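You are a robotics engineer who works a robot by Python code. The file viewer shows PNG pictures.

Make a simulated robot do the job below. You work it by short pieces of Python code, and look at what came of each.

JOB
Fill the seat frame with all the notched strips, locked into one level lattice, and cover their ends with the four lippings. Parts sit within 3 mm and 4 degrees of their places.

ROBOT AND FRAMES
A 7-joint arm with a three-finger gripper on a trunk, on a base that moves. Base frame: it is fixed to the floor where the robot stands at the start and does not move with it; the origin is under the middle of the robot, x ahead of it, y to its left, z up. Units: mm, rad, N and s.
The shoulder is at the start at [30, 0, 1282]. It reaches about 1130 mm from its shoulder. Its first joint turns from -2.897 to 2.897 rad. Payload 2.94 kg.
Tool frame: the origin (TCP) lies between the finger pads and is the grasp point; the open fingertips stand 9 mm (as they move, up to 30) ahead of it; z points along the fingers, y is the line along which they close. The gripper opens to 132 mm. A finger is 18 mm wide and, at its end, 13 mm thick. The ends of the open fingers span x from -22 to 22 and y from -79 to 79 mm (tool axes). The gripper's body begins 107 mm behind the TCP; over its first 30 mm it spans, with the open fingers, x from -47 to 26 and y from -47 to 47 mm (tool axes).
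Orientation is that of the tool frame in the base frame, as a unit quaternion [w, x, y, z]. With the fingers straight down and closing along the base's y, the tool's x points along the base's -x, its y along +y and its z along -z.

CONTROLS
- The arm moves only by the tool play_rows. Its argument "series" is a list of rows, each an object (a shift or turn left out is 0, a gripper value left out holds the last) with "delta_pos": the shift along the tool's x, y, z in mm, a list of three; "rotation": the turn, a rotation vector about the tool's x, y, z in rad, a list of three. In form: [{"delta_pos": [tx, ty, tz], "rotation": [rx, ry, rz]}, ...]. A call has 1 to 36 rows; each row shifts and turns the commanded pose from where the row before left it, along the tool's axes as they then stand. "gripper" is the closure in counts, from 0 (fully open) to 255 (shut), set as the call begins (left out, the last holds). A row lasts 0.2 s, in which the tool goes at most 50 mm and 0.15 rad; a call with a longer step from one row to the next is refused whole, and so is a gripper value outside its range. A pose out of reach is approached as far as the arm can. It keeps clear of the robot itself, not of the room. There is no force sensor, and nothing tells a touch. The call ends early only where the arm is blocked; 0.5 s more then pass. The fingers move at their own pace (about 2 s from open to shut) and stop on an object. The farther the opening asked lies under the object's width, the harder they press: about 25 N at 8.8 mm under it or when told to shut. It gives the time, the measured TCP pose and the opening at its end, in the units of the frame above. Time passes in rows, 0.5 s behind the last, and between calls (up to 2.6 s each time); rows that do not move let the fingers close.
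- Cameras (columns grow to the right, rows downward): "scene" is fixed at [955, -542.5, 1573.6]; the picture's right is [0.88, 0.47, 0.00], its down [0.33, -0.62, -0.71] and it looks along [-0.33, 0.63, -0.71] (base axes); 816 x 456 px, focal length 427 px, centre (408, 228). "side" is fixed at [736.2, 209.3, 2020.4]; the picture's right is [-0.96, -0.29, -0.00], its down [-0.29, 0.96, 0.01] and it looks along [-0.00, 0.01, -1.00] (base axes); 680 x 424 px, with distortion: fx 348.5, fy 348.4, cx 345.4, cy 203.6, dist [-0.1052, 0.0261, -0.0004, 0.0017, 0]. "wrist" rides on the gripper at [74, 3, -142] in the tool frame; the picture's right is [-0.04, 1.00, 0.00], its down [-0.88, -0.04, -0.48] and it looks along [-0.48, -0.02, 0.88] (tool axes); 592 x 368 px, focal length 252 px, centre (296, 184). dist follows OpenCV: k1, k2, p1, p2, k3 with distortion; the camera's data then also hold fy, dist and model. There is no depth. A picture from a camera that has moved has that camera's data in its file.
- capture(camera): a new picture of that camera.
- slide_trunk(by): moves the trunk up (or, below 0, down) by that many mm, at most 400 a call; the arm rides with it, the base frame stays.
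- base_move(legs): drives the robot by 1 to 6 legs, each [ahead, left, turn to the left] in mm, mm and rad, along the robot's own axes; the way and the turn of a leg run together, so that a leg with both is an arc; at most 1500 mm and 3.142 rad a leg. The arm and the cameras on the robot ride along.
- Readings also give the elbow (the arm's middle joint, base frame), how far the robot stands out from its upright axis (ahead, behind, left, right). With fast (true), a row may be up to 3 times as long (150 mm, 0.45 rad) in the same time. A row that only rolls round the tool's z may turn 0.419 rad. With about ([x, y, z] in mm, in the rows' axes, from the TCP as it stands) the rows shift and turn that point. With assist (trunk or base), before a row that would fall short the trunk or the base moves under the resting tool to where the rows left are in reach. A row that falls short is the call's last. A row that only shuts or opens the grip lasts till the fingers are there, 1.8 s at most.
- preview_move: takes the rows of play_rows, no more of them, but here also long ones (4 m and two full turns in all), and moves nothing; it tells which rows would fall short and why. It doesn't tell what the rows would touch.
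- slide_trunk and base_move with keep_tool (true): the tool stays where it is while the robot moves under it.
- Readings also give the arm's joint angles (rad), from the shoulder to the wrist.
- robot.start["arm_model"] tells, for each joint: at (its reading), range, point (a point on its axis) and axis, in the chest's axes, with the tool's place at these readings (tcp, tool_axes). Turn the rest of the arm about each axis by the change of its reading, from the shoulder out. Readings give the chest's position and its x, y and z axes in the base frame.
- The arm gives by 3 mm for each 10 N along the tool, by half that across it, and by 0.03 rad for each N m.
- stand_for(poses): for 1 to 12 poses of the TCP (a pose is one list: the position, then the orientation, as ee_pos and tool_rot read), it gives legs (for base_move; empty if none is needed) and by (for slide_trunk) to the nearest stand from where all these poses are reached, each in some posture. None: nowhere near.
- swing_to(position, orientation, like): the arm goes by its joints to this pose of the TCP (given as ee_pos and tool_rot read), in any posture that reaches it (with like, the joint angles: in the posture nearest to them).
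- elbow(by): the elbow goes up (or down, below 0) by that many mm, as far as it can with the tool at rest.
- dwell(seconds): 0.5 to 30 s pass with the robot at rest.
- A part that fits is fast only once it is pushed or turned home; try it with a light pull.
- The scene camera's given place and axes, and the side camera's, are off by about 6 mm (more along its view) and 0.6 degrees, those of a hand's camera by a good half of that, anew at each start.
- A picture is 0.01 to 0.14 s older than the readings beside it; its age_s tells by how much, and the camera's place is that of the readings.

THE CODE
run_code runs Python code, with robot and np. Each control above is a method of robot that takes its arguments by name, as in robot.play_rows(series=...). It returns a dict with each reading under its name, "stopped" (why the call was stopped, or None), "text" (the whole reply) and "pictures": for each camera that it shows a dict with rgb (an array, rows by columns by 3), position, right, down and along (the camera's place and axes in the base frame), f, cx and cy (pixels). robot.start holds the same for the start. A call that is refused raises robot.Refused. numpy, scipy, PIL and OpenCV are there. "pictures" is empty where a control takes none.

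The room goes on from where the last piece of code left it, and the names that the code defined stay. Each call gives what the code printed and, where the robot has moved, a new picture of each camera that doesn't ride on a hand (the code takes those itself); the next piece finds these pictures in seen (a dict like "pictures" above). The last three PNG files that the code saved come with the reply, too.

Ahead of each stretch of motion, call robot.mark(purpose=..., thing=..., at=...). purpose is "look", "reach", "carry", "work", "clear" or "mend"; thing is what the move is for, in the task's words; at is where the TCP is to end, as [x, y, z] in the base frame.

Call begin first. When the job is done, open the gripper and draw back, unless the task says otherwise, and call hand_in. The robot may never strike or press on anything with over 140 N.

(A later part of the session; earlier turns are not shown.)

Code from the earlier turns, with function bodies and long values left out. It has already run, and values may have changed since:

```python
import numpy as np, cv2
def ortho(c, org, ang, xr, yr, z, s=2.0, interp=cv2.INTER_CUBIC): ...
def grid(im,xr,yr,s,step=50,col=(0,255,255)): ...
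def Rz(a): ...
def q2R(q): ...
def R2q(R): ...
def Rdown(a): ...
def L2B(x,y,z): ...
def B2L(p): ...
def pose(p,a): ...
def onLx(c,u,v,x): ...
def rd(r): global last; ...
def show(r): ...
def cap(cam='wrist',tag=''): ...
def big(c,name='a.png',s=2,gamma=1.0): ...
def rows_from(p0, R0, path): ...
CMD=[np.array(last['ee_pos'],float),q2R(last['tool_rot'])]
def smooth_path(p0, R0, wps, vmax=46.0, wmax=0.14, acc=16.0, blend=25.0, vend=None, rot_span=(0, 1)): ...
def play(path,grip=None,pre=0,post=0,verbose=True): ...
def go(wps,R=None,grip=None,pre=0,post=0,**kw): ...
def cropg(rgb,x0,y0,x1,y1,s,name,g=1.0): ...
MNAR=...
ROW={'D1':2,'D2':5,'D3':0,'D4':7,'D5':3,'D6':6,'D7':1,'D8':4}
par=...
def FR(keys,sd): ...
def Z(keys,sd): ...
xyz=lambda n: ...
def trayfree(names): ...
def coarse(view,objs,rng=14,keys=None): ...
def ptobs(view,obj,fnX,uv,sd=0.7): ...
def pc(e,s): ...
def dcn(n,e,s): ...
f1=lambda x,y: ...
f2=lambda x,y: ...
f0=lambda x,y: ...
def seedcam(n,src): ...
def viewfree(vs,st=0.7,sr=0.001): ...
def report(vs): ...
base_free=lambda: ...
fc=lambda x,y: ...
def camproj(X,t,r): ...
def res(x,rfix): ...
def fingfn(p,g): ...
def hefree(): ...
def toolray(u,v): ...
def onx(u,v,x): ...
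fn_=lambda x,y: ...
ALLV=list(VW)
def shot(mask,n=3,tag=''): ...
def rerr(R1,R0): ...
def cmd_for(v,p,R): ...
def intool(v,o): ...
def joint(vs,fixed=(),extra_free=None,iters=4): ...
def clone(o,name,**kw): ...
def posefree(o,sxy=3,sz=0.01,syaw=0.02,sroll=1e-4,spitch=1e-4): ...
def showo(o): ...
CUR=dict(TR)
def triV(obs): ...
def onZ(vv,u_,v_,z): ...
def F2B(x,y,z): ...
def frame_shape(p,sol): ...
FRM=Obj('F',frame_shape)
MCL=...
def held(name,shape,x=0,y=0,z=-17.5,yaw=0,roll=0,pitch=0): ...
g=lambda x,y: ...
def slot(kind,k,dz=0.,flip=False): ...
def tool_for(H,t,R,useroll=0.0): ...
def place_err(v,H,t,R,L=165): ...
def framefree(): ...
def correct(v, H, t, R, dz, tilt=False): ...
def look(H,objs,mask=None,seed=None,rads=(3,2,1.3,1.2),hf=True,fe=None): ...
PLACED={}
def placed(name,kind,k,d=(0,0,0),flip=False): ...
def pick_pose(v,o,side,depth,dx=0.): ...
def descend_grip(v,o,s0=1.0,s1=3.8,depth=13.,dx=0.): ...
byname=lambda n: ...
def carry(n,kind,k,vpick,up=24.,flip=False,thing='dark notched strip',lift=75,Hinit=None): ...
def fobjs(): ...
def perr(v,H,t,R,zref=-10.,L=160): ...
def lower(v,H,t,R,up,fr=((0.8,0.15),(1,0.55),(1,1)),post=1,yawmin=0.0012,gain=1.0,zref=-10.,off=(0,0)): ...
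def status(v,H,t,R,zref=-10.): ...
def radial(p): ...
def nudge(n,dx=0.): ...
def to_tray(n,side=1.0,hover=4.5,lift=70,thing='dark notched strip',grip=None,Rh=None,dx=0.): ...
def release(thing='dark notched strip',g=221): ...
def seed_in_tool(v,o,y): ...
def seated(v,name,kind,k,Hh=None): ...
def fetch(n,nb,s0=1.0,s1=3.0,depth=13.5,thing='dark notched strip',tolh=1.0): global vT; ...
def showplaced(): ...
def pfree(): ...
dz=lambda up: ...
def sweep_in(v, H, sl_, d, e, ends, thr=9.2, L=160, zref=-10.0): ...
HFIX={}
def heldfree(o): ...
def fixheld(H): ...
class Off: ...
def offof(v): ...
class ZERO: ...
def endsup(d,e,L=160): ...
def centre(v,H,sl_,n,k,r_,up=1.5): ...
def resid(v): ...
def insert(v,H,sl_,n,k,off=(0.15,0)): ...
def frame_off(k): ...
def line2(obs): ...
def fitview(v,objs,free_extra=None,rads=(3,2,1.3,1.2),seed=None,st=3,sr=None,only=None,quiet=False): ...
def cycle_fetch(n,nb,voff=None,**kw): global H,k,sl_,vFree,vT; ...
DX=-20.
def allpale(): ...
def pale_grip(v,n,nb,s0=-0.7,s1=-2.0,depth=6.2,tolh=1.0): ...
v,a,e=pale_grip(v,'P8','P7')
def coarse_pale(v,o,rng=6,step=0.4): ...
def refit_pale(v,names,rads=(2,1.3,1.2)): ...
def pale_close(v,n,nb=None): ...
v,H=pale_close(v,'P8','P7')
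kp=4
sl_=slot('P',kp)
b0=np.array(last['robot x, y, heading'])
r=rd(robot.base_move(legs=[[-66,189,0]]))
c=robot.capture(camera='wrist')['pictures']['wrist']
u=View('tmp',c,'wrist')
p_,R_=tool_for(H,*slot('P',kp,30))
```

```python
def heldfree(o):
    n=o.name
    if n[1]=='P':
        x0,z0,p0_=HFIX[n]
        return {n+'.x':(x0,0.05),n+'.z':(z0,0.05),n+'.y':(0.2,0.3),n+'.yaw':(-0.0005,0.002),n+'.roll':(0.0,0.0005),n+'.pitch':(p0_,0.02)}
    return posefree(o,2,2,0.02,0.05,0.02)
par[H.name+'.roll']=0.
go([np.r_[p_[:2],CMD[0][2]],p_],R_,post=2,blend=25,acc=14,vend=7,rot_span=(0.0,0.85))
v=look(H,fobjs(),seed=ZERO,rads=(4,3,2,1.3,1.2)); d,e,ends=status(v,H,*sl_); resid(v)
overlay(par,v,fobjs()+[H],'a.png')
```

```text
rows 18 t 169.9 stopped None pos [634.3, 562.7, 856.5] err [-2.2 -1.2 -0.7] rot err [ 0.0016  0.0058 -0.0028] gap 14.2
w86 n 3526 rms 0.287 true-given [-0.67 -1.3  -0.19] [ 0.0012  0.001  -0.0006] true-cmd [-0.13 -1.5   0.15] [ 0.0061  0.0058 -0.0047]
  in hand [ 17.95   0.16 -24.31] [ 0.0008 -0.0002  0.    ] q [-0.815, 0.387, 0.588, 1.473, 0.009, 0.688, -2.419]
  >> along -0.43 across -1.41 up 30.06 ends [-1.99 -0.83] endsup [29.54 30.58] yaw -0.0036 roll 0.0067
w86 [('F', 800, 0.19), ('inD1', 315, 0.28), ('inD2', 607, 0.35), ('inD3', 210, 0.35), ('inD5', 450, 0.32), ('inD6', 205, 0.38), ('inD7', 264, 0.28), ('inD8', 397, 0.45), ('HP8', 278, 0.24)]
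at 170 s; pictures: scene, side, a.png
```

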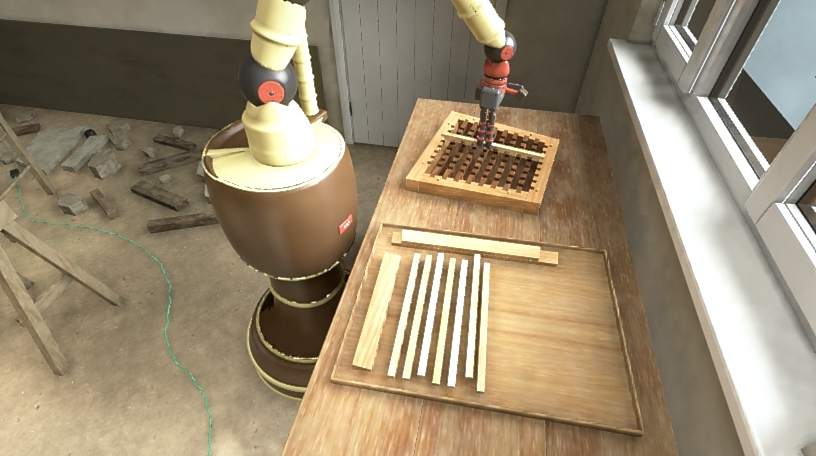

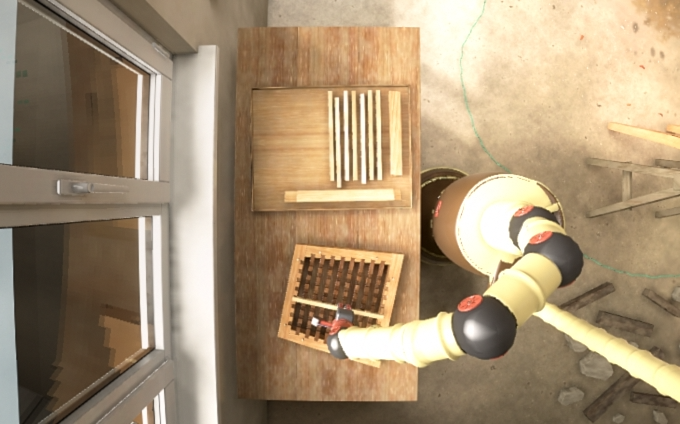

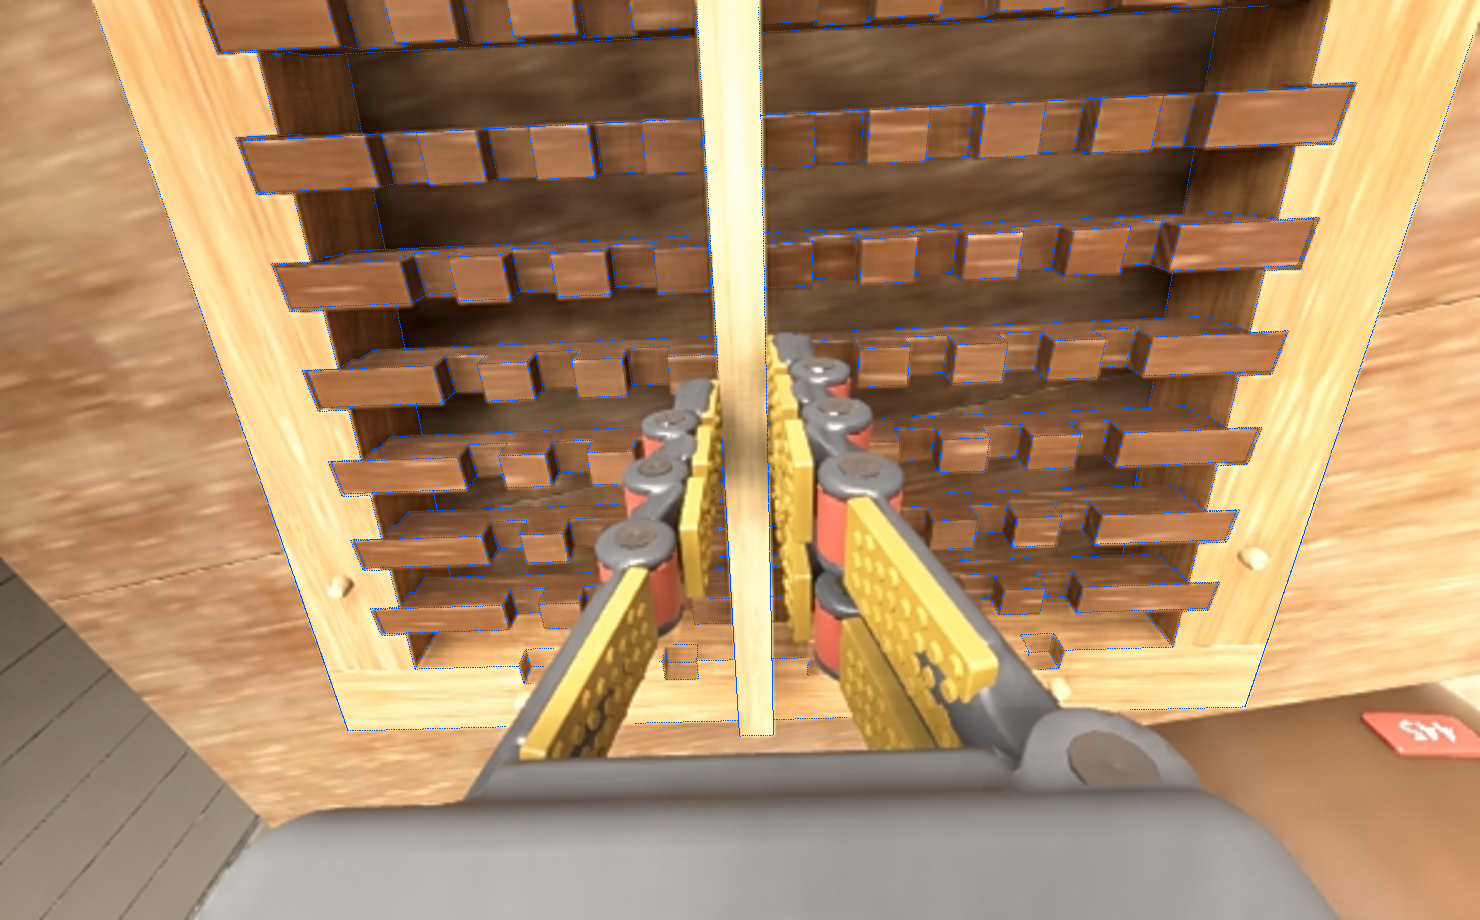

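```python
def pfree(s=0.3): 
    f={}
    for o in PLACED.values(): f.update(posefree(o,s,0.05,0.002))
    return f
fitview(v,fobjs()+[H],{**pfree(0.5),**heldfree(H)},rads=(1.5,1.2,1.2)); showplaced(); resid(v); d,e,ends=status(v,H,*sl_)
def window(kp):
    y=K8[kp]*par['dp']; lat=[];lon=[]
    for n_,o in PLACED.items():
        if n_[0]!='D': continue
        lat.append(par[o.name+'.y']); lon.append(par[o.name+'.x']-K8[ROW[n_]]*par['pp']-(par[o.name+'.yaw']+np.pi/2)*y)
    lo=(max(max(lon)-0.6,-0.85),min(min(lon)+0.6,0.85)); la=(max(max(lat)-0.6,-0.55),min(min(lat)+0.6,0.55))
    print('  window along %.2f..%.2f across %.2f..%.2f'%(*lo,*la)); return (np.mean(lo),np.mean(la))
off=window(kp)
overlay(par,v,fobjs()+[H],'a.png',s=7,roi=(80,30,300,160),gamma=0.8)
overlay(par,v,fobjs()+[H],'b.png',s=7,roi=(330,20,550,160),gamma=0.8)
```

```text
w86 n 3492 rms 0.243 true-given [-0.7  -1.27 -0.16] [ 0.0011  0.0011 -0.0005] true-cmd [-0.15 -1.47  0.18] [ 0.006   0.0059 -0.0046]
    D1 along -0.04 across 0.25 z -0.19 yaw 0.0003
    D2 along 0.06 across -0.01 z -0.05 yaw 0.0004
    D3 along 0.61 across 0.18 z -0.09 yaw -0.0003
    D4 along -0.24 across -0.22 z -0.06 yaw 0.0003
    D5 along 0.66 across 0.34 z -0.11 yaw -0.0004
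    D6 along 0.49 across -0.44 z -0.10 yaw -0.0005
    D7 along 0.18 across 0.19 z -0.10 yaw 0.0001
    D8 along -0.36 across 0.06 z -0.10 yaw 0.0022
w86 [('F', 773, 0.18), ('inD1', 319, 0.26), ('inD2', 601, 0.26), ('inD3', 211, 0.35), ('inD5', 443, 0.26), ('inD6', 204, 0.33), ('inD7', 261, 0.27), ('inD8', 399, 0.23), ('HP8', 281, 0.23)]
  >> along -0.46 across -1.38 up 30.09 ends [-1.95 -0.82] endsup [29.48 30.69] yaw -0.0035 roll 0.0065
  window along -0.25..0.16 across -0.24..-0.06
at 170 s; pictures: a.png, b.png
```

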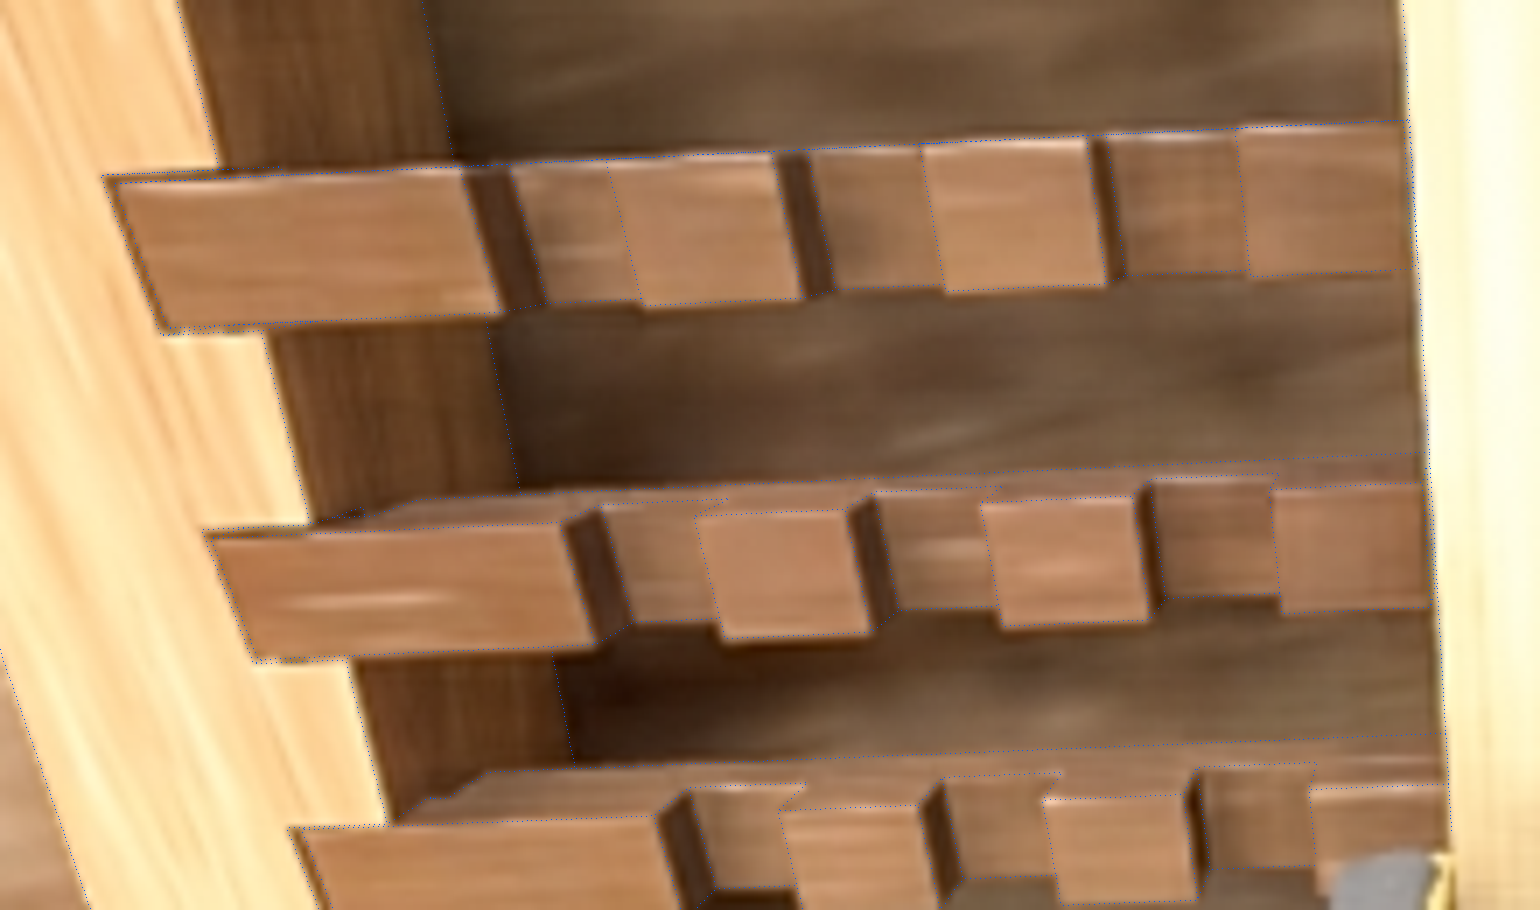

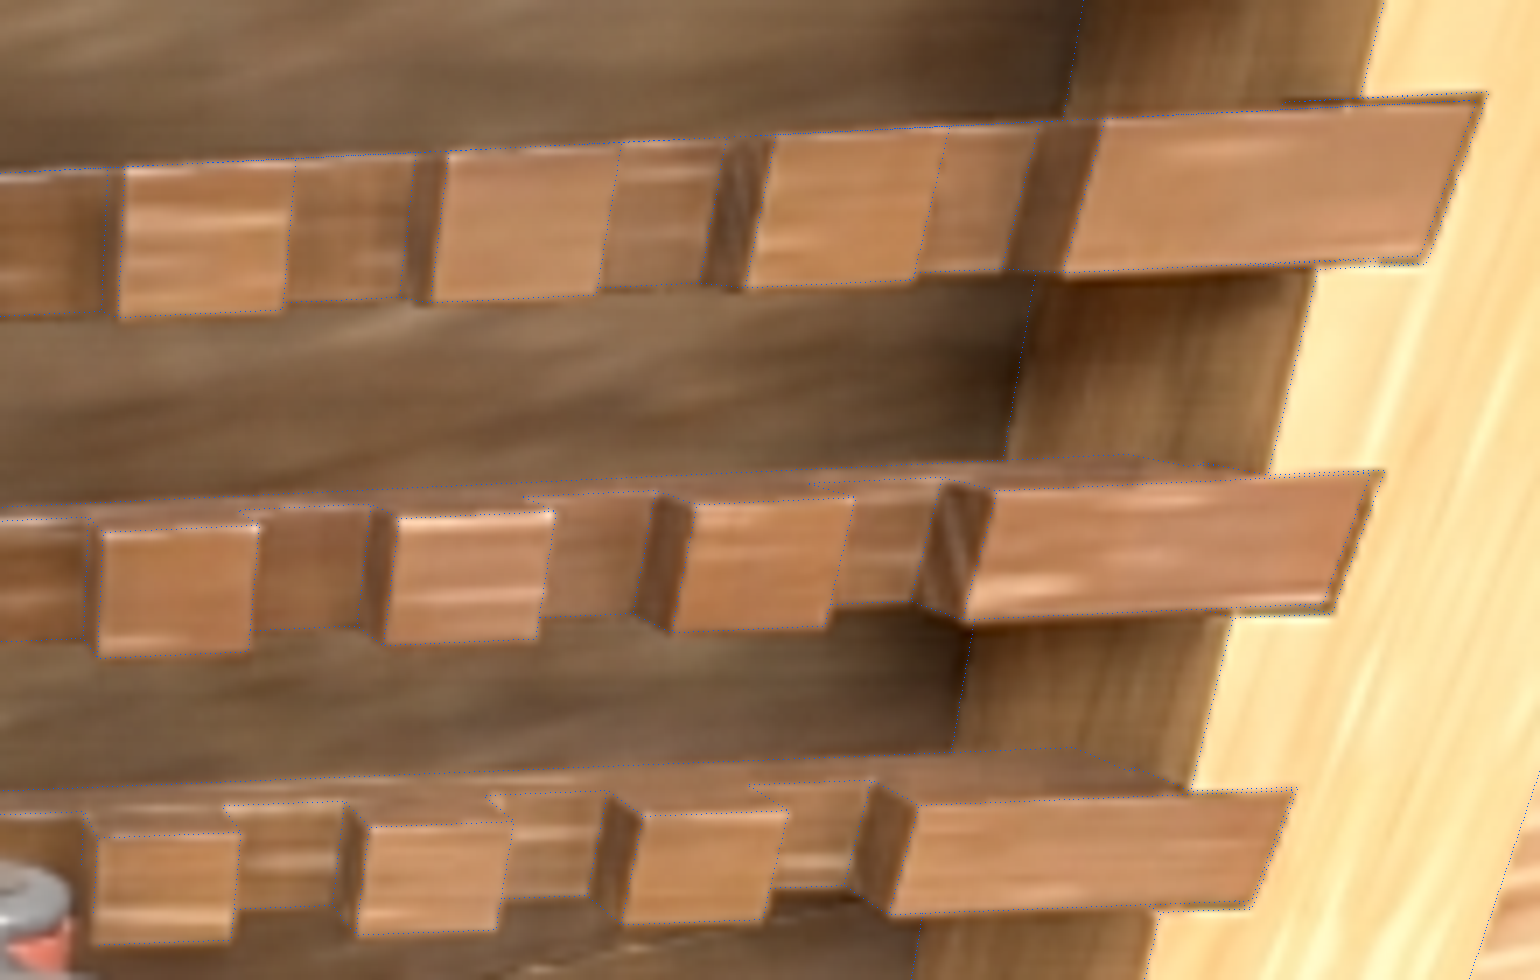

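```python
d,e,ends=perr(v,H,*sl_); t_,Rs=sl_
p0,R0=CMD[0].copy(),CMD[1].copy(); dp=Rs@[0.8*(off[0]-d[0]),0.8*(off[1]-d[1]),22.6-d[2]]; R1=rv2R(-Rs@(e*[0.8,0.8,0.8]))@R0
play([(p0+dp*np.array([a_,a_,b]),R1) for a_,b in ((0.8,0.4),(1,1))],post=2)
v=look(H,fobjs()); d,e,ends=status(v,H,*sl_)
```

```text
rows 4 t 170.8 stopped None pos [637.8, 563.0, 849.1] err [ 1.1 -1.9 -0.6] rot err [ 0.005  -0.0007  0.0004] gap 14.2
w87 n 3627 rms 0.239 true-given [1.11 0.43 0.33] [ 0.0013 -0.0009 -0.0011] true-cmd [ 1.82 -1.48  0.18] [ 0.0054 -0.0008  0.0012]
  in hand [ 17.95   0.15 -24.31] [ 0.001  -0.0052 -0.    ] q [-0.819, 0.4, 0.592, 1.468, -0.009, 0.674, -2.41]
  >> along 2.22 across -0.67 up 22.78 ends [ 0.18 -1.53] endsup [24.58 20.98] yaw 0.0053 roll 0.0001
at 171 s; pictures: scene, side
```

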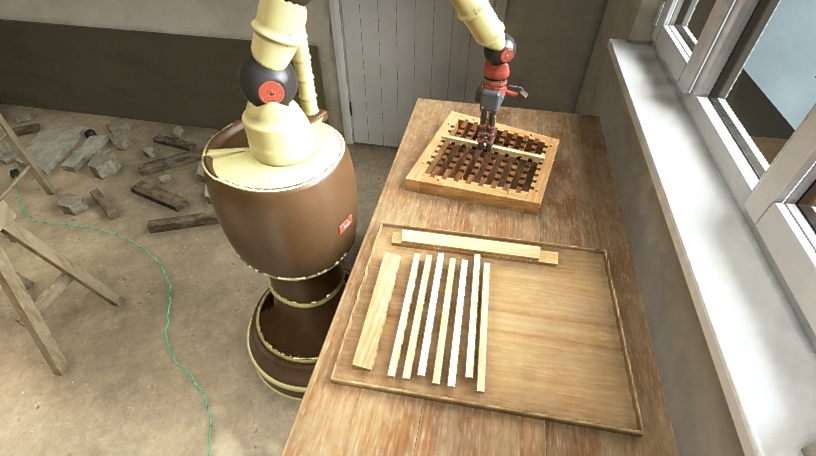

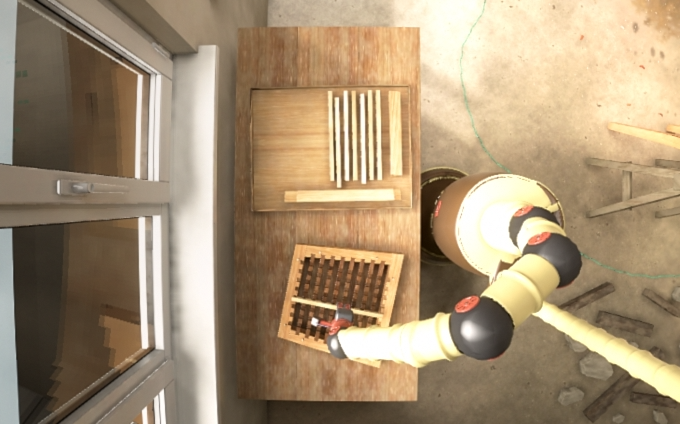

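```python
PSD=[0.002]
def heldfree(o):
    n=o.name
    if n[1]=='P':
        x0,z0,p0_=HFIX[n]
        return {n+'.x':(x0,0.03),n+'.z':(z0,0.03),n+'.y':(0.2,0.3),n+'.yaw':(0.0005,0.002),n+'.roll':(0.0,0.0005),n+'.pitch':(p0_,PSD[0])}
    return posefree(o,2,2,0.02,0.05,0.02)
PSD[0]=0.0003
fitview(v,fobjs()+[H],heldfree(H),rads=(1.2,)); d,e,ends=status(v,H,*sl_)
cropg(v.img,260,250,345,310,14,'a.png',1.0)
lower(v,H,*sl_,21.8,gain=0.7,yawmin=0.003,off=off,fr=((0.7,0.5),(1,1)),post=2); v=look(H,fobjs()); d,e,ends=status(v,H,*sl_)
```

```text
w87 n 3635 rms 0.241 true-given [1.11 0.43 0.33] [ 0.0013 -0.0009 -0.0011] true-cmd [ 1.82 -1.48  0.18] [ 0.0054 -0.0008  0.0012]
  >> along 2.15 across -0.67 up 22.78 ends [ 0.18 -1.52] endsup [23.47 22.08] yaw 0.0053 roll 0.0001
rows 4 t 171.7 stopped None pos [634.5, 564.5, 847.9] err [-0.7 -0.6 -0.8] rot err [ 0.001  -0.001  -0.0003] gap 14.2
w88 n 3470 rms 0.241 true-given [ 0.27  1.69 -0.03] [-0.0005  0.0002  0.0002] true-cmd [ 0.75 -0.71 -0.04] [ 0.0044 -0.0001 -0.0018]
  in hand [ 17.95   0.15 -24.31] [0.0012 0.0017 0.    ] q [-0.822, 0.4, 0.593, 1.468, -0.009, 0.672, -2.398]
  >> along -0.40 across 0.38 up 21.56 ends [-0.07  0.83] endsup [22.14 20.99] yaw -0.0028 roll -0.0009
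at 172 s; pictures: scene, side, a.png
```

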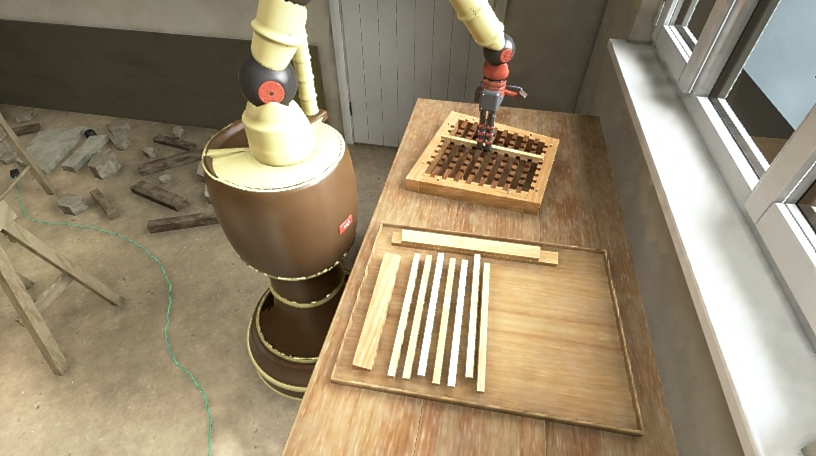

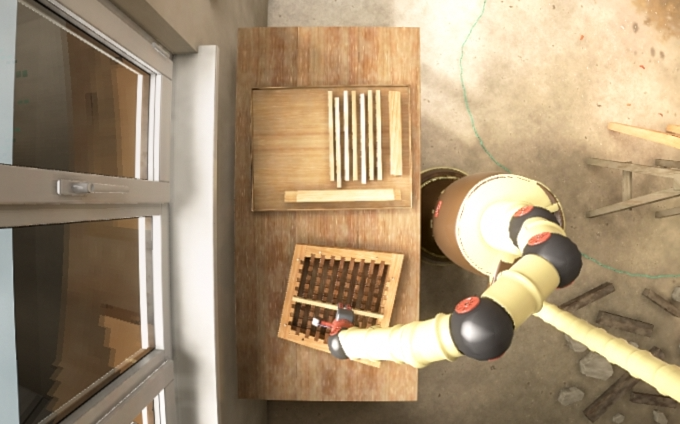

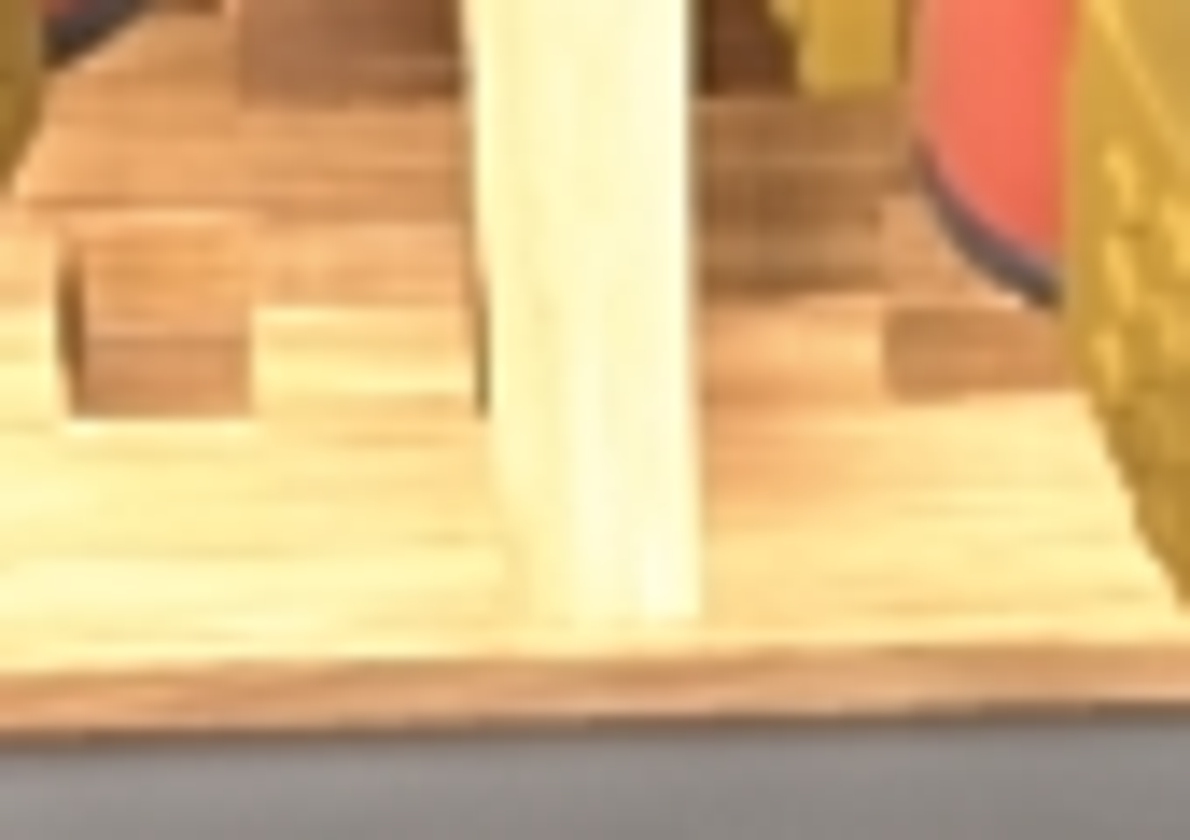

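```python
lower(v,H,*sl_,17.0,gain=0.6,yawmin=0.0035,off=off,fr=((0.9,0.25),(1,0.6),(1,1)),post=1); v=look(H,fobjs()); d,e,ends=status(v,H,*sl_)
if d[2]<18.2:
    lower(v,H,*sl_,12.0,gain=0.5,yawmin=0.0035,off=off,fr=((0.8,0.4),(1,1)),post=1); v=look(H,fobjs(),fe=pfree(0.3)); d,e,ends=status(v,H,*sl_); showplaced(); off=window(kp)
```

```text
rows 4 t 172.7 stopped None pos [634.9, 564.6, 845.1] err [-0.5 -0.2  1. ] rot err [ 0.001  -0.001  -0.0003] gap 14.2
w89 n 3578 rms 0.245 true-given [ 0.98 -0.88  0.2 ] [ 0.0003  0.0017 -0.0004] true-cmd [ 0.36 -0.76  1.04] [ 0.0043  0.0011 -0.0017]
  in hand [ 17.95   0.15 -24.31] [0.0013 0.0017 0.    ] q [-0.822, 0.405, 0.597, 1.468, -0.009, 0.667, -2.398]
  >> along -0.62 across 0.05 up 18.06 ends [-0.36  0.47] endsup [18.44 17.67] yaw -0.0026 roll -0.0008
rows 3 t 173.3 stopped None pos [634.8, 562.9, 839.3] err [-0.9 -1.9  1.2] rot err [-0.0012  0.0029 -0.0004] gap 14.2
w90 n 3628 rms 0.238 true-given [ 0.36 -0.08  0.81] [ 0.0025 -0.0016 -0.0003] true-cmd [ 0.43 -1.11  1.73] [ 0.0044  0.0008 -0.0014]
  in hand [ 17.95   0.15 -24.31] [0.0014 0.0017 0.    ] q [-0.819, 0.414, 0.599, 1.463, -0.005, 0.661, -2.405]
  >> along -0.29 across -0.39 up 12.69 ends [-0.75 -0.04] endsup [13.12 12.27] yaw -0.0022 roll -0.0008
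    D1 along -0.04 across 0.25 z -0.18 yaw -0.0000
    D2 along 0.14 across -0.03 z -0.05 yaw 0.0004
    D3 along 0.61 across 0.19 z -0.09 yaw -0.0006
    D4 along -0.24 across -0.22 z -0.06 yaw 0.0003
    D5 along 0.70 across 0.35 z -0.11 yaw -0.0007
    D6 along 0.51 across -0.44 z -0.10 yaw -0.0008
    D7 along 0.19 across 0.21 z -0.09 yaw 0.0001
    D8 along 0.05 across 0.05 z -0.11 yaw 0.0022
  window along -0.24..0.17 across -0.36..-0.10
at 173 s; pictures: scene, side
```

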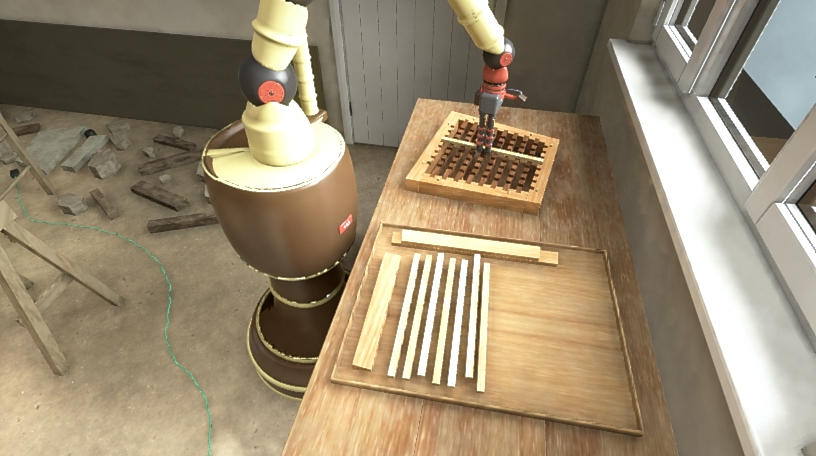

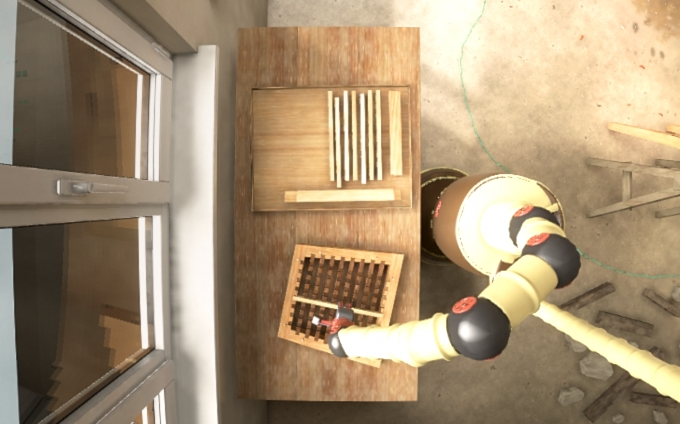

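```python
lower(v,H,*sl_,7.3,gain=0.8,yawmin=0.002,off=off,fr=((1,0.2),(1,0.45),(1,0.72),(1,1)),post=1); v=look(H,fobjs()); d,e,ends=status(v,H,*sl_)
```

```text
rows 5 t 174.4 stopped None pos [635.5, 563.0, 834.6] err [-0.4 -1.9  1.9] rot err [ 0.0031 -0.0029 -0.0025] gap 14.2
w91 n 3666 rms 0.275 true-given [ 0.33  0.11 -1.06] [ 0.0004  0.0013 -0.0022] true-cmd [-0.29 -0.89  2.99] [ 0.0043 -0.0012 -0.0026]
  in hand [ 17.95   0.17 -24.31] [0.0018 0.0017 0.    ] q [-0.822, 0.421, 0.602, 1.459, -0.01, 0.653, -2.398]
  >> along -0.70 across 0.04 up 8.59 ends [-0.08  0.17] endsup [9.34 7.84] yaw -0.0008 roll -0.0011
at 174 s; pictures: scene, side
```

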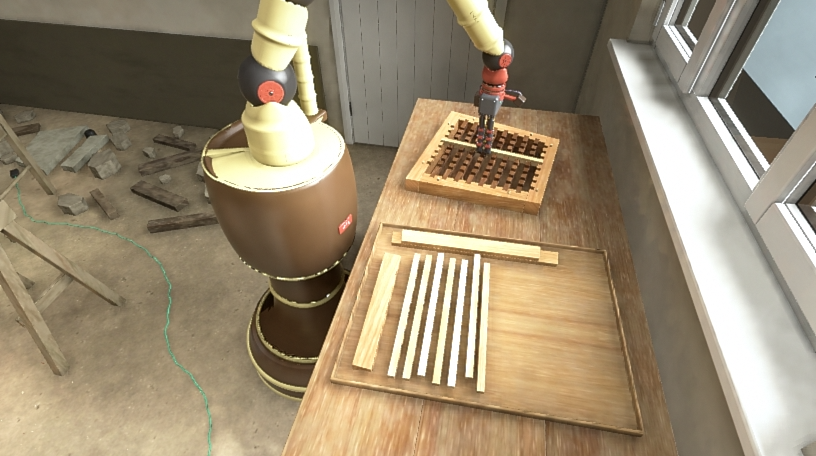

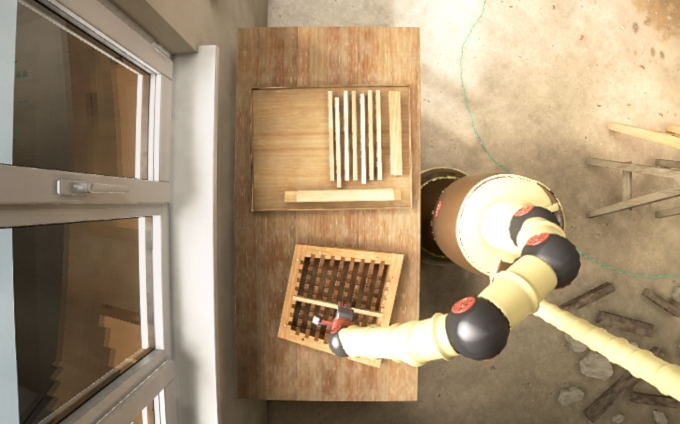

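```python
def wiggle(c,amp=(1.0,1.0),n=10,per=5,dz=-1.0,yaw=0.0,phase=0.,end=None):
    t_,Rs=sl_; p0,R0=CMD[0].copy(),CMD[1].copy(); path=[]
    for i in range(1,n+1):
        th=phase+2*np.pi*(i-1)/per
        path.append((p0+Rs@[c[0]+amp[0]*np.cos(th),c[1]+amp[1]*np.sin(th),dz*i/n],Rz(yaw*np.sin(th*0.63+1))@R0))
    path.append((p0+Rs@[c[0],c[1],dz],R0))
    return play(path,post=1)
wiggle((0.45,-0.2),n=6,per=6,dz=-0.8)
v=look(H,fobjs(),fe=pfree(0.3)); d,e,ends=status(v,H,*sl_); showplaced()
```

```text
rows 8 t 176.1 stopped None pos [635.1, 562.9, 833.3] err [-1.3 -1.9  1.4] rot err [ 0.0032 -0.0049 -0.0025] gap 14.2
w92 n 3689 rms 0.241 true-given [ 0.1  -0.03  0.7 ] [0.0004 0.0004 0.0002] true-cmd [-0.53 -1.14  2.41] [ 0.0053 -0.004  -0.003 ]
  in hand [ 17.95   0.17 -24.31] [0.003  0.0017 0.    ] q [-0.822, 0.422, 0.604, 1.459, -0.014, 0.648, -2.396]
  >> along -0.42 across -0.36 up 7.27 ends [-0.35 -0.36] endsup [8.48 6.06] yaw 0.0000 roll -0.0004
    D1 along -0.01 across 0.20 z -0.16 yaw 0.0003
    D2 along 0.09 across 0.52 z -0.06 yaw -0.0004
    D3 along 0.10 across 0.19 z -0.09 yaw 0.0001
    D4 along -0.24 across -0.22 z -0.06 yaw 0.0003
    D5 along 0.44 across 0.31 z -0.13 yaw -0.0002
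    D6 along -0.13 across 0.25 z -0.08 yaw -0.0014
    D7 along 0.19 across 0.12 z -0.09 yaw -0.0002
    D8 along 0.28 across 0.36 z -0.10 yaw -0.0000
at 176 s; pictures: scene, side
```

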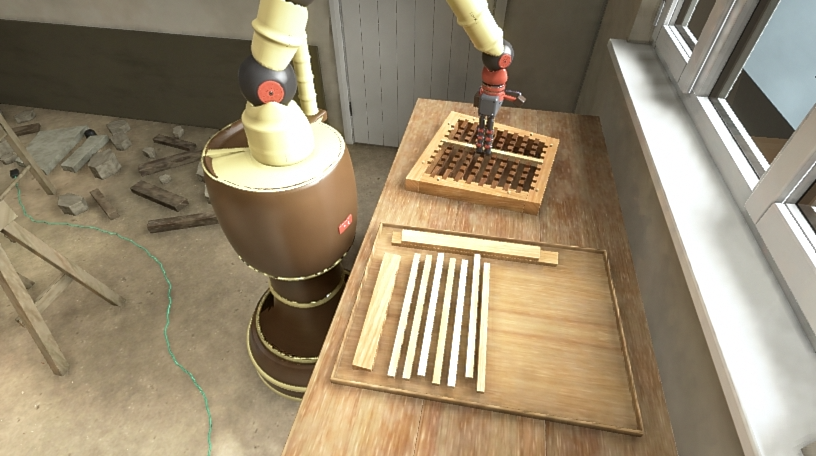

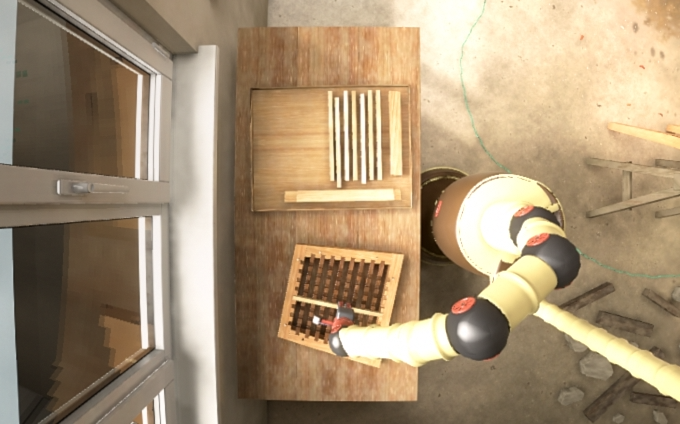

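```python
def widths(v,H):
    # height of the held strip's top from its seen width, relative to the view at the hover
    out=[]
    g=[x for x in v.G if x['obj'] is H][0]; r=gres(Dflt(par),g); 
    for lo,hi in ((0,40),(40,90),(90,130),(200,250),(250,290)):
        m=(g['uv'][:,1]>=lo)&(g['uv'][:,1]<hi)&(np.abs(g['n'][:,0])>0.9)
        nx=np.sign(g['n'][m,0]); u=g['uv'][m,0]; rr=r[m]*nx; left=g['sg'][m]*nx>0
        out.append(np.median(rr[left])-np.median(rr[~left]) if left.any() and (~left).any() else np.nan)
    return np.round(out,2)
for nm in ('w88','w89','w90','w91','w92'): print(nm,widths(byname(nm),H))
overlay(par,v,fobjs()+[H],'a.png',s=14,roi=(260,250,345,310))
s=robot.capture(camera='scene')['pictures']['scene']; cropg(s['rgb'],430,120,560,180,11,'b.png')
```

```text
w88 [ 0.07  0.27  0.06  0.18 -0.1 ]
w89 [ 0.08  0.19 -0.01  0.12 -0.05]
w90 [ 0.12  0.21  0.04  0.15 -0.14]
w91 [ 0.13  0.16  0.21  0.15 -0.15]
w92 [ 0.18  0.26  0.17  0.21 -0.23]
at 176 s; pictures: a.png, b.png
```

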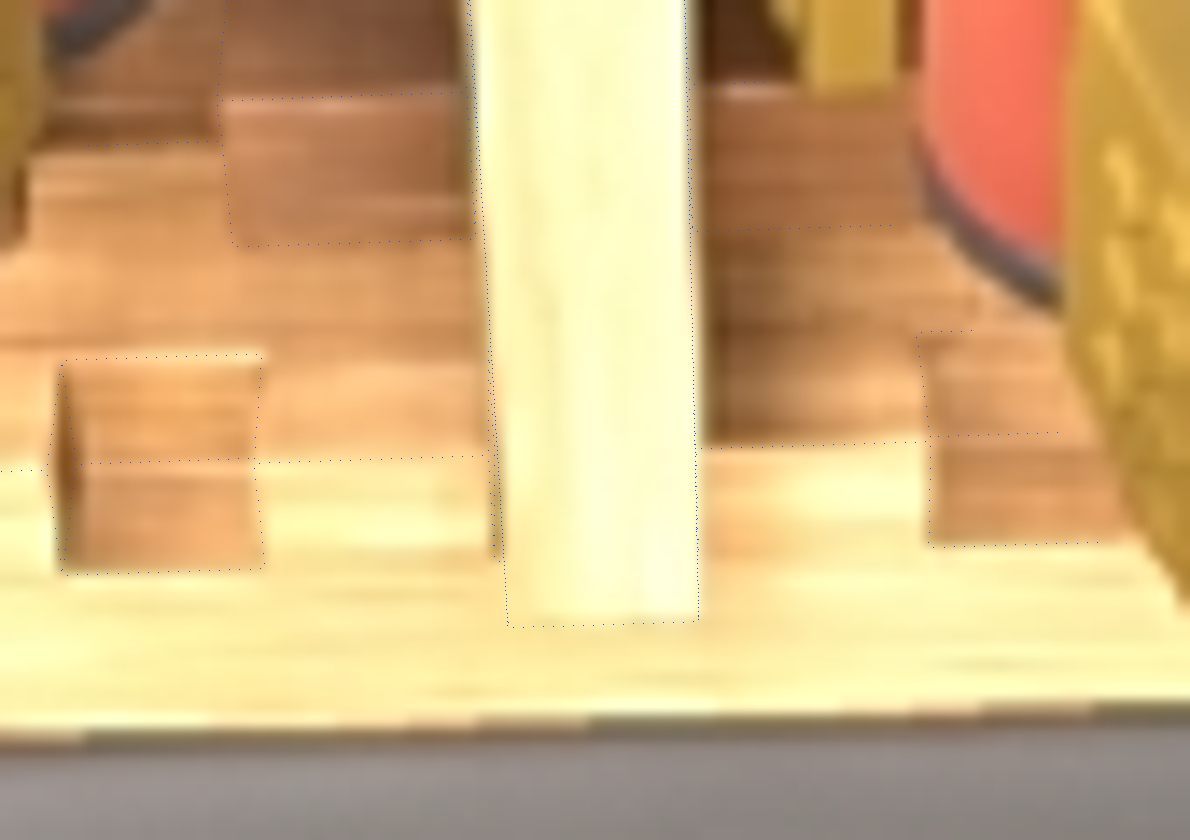

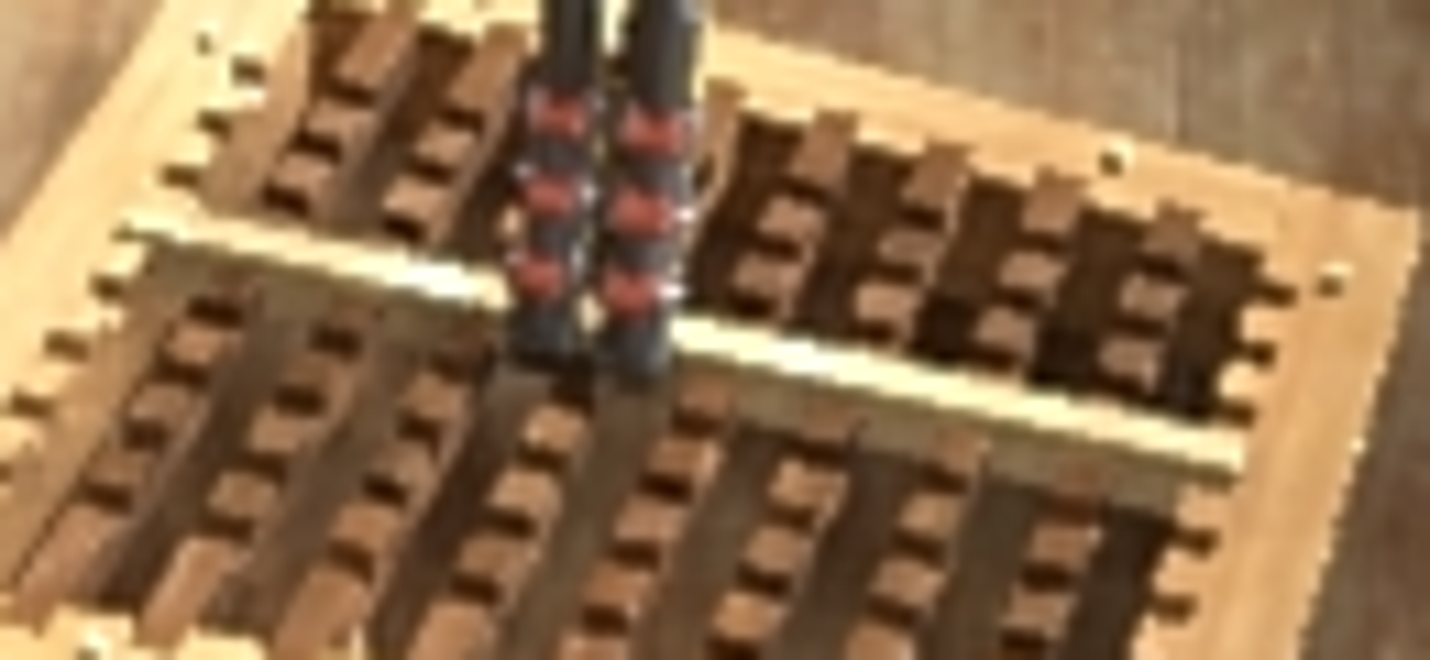

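```python
t_,Rs=sl_; p0,R0=CMD[0].copy(),CMD[1].copy()
play([(p0+Rs@[0.3,0.6,-0.3],Rz(0.002)@R0),(p0+Rs@[0.3,0.5,-0.9],Rz(0.002)@R0),(p0+Rs@[0.2,0.2,-1.4],R0)],post=1)
v=look(H,fobjs(),fe=pfree(0.3)); d,e,ends=status(v,H,*sl_); showplaced()
overlay(par,v,fobjs()+[H],'a.png',s=14,roi=(260,250,345,310))
```

```text
rows 4 t 177.0 stopped None pos [635.1, 563.0, 833.3] err [-1.4 -2.   2.8] rot err [ 0.0012 -0.005  -0.0025] gap 14.2
w93 n 3699 rms 0.242 true-given [0.17 0.02 0.66] [-0.      0.0005  0.0002] true-cmd [-0.69 -1.23  3.8 ] [ 0.0038 -0.0035 -0.0032]
  in hand [ 17.95   0.17 -24.31] [0.0028 0.0017 0.    ] q [-0.822, 0.424, 0.602, 1.457, -0.014, 0.651, -2.395]
  >> along -0.42 across -0.29 up 7.25 ends [-0.35 -0.22] endsup [8.36 6.14] yaw -0.0004 roll -0.0018
    D1 along -0.02 across 0.21 z -0.15 yaw 0.0003
    D2 along 0.07 across 0.53 z -0.06 yaw -0.0005
    D3 along 0.02 across 0.16 z -0.08 yaw -0.0004
    D4 along -0.24 across -0.22 z -0.06 yaw 0.0003
    D5 along 0.38 across 0.31 z -0.14 yaw -0.0003
    D6 along -0.20 across 0.26 z -0.08 yaw -0.0014
    D7 along 0.21 across 0.15 z -0.08 yaw -0.0004
    D8 along 0.27 across 0.37 z -0.10 yaw -0.0001
at 177 s; pictures: scene, side, a.png
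```

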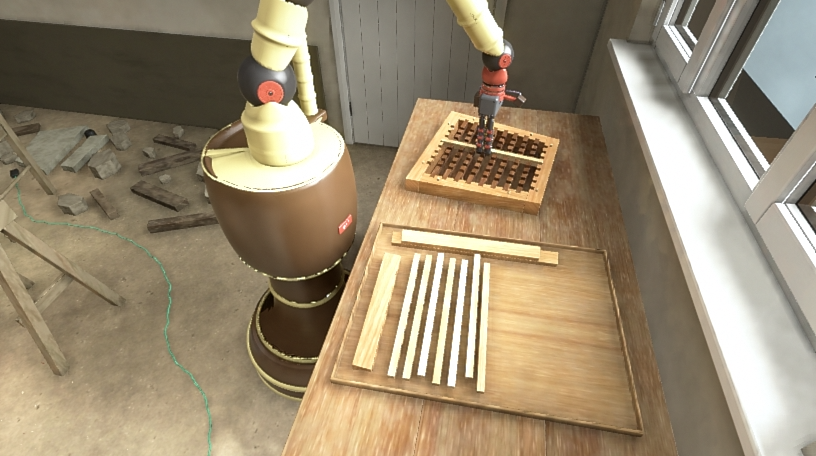

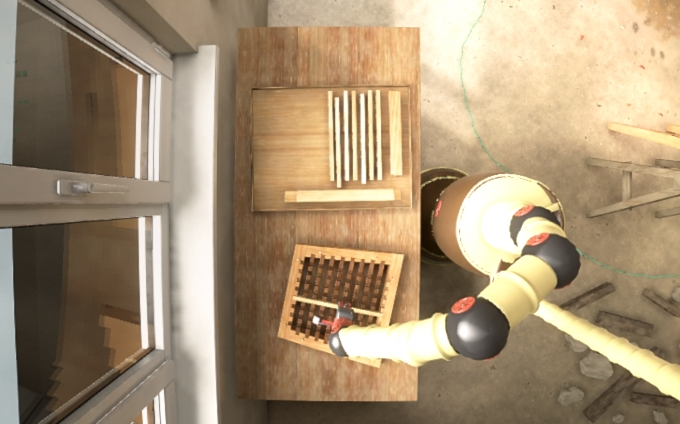

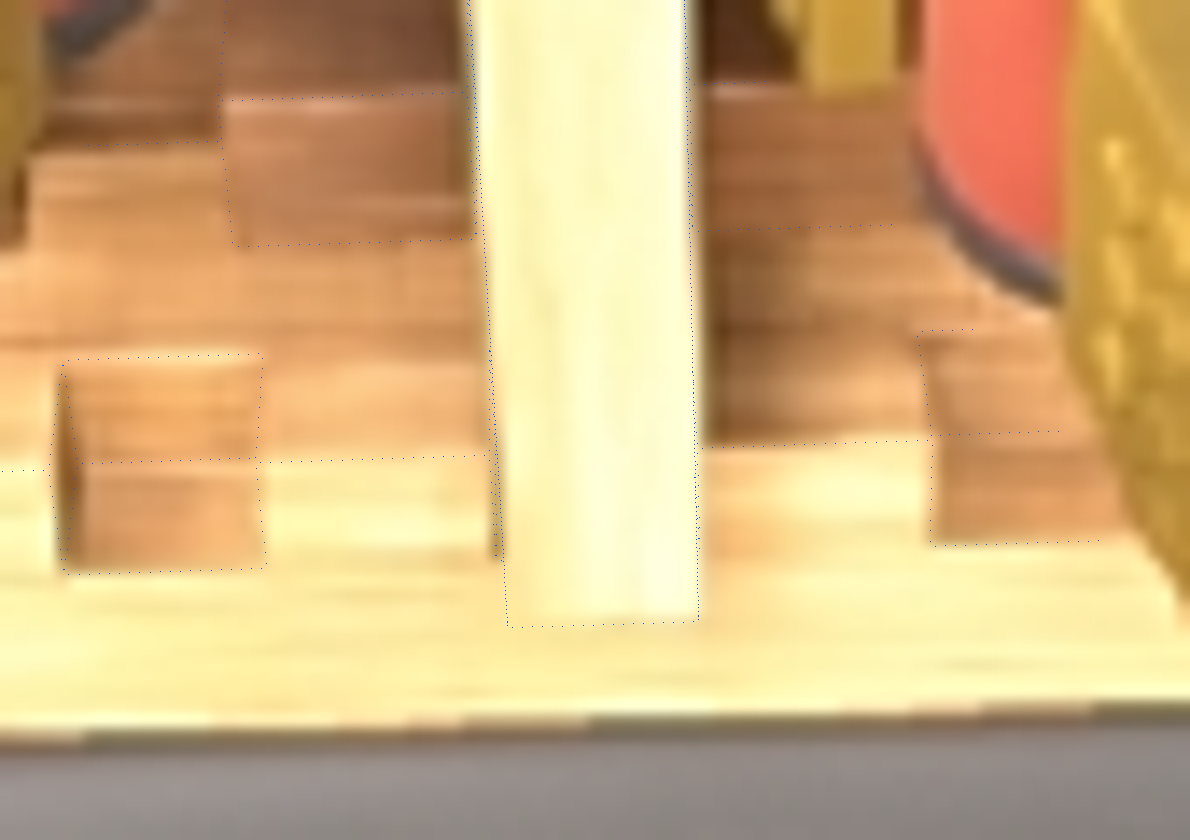

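```python
play([(CMD[0]+[0,0,2.2],CMD[1])])
release('pale notched strip')
o=placed('P8','P',kp); par[o.name+'.z']=2.0
v=shot(MNAR); fitview(v,[FRM]+[x for m,x in PLACED.items() if m!='P8']+[o],seed=ALLV[-2],only=[FRM]+[x for m,x in PLACED.items() if m!='P8'])
overlay(par,v,fobjs(),'a.png',s=2.5); overlay(par,v,fobjs(),'b.png',s=14,roi=(260,250,345,310))
s=robot.capture(camera='scene')['pictures']['scene']; cropg(s['rgb'],430,120,560,180,11,'c.png')
```

```text
rows 1 t 177.5 stopped None pos [635.1, 563.2, 833.3] err [-1.4 -1.8  0.6] rot err [ 0.0011 -0.003  -0.0045] gap 14.2
rows 1 t 178.5 stopped None pos [635.2, 565.5, 833.8] err [-1.3  0.5  1.1] rot err [ 0.0031 -0.0028  0.0055] gap 17.3
w94 n 3510 rms 0.254 true-given [ 1.77 -0.54 -0.46] [-0.0004 -0.0002 -0.0012] true-cmd [-0.19  0.32  2.05] [ 0.0035 -0.0019  0.0036]
at 179 s; pictures: scene, side, a.png, b.png, c.png
```

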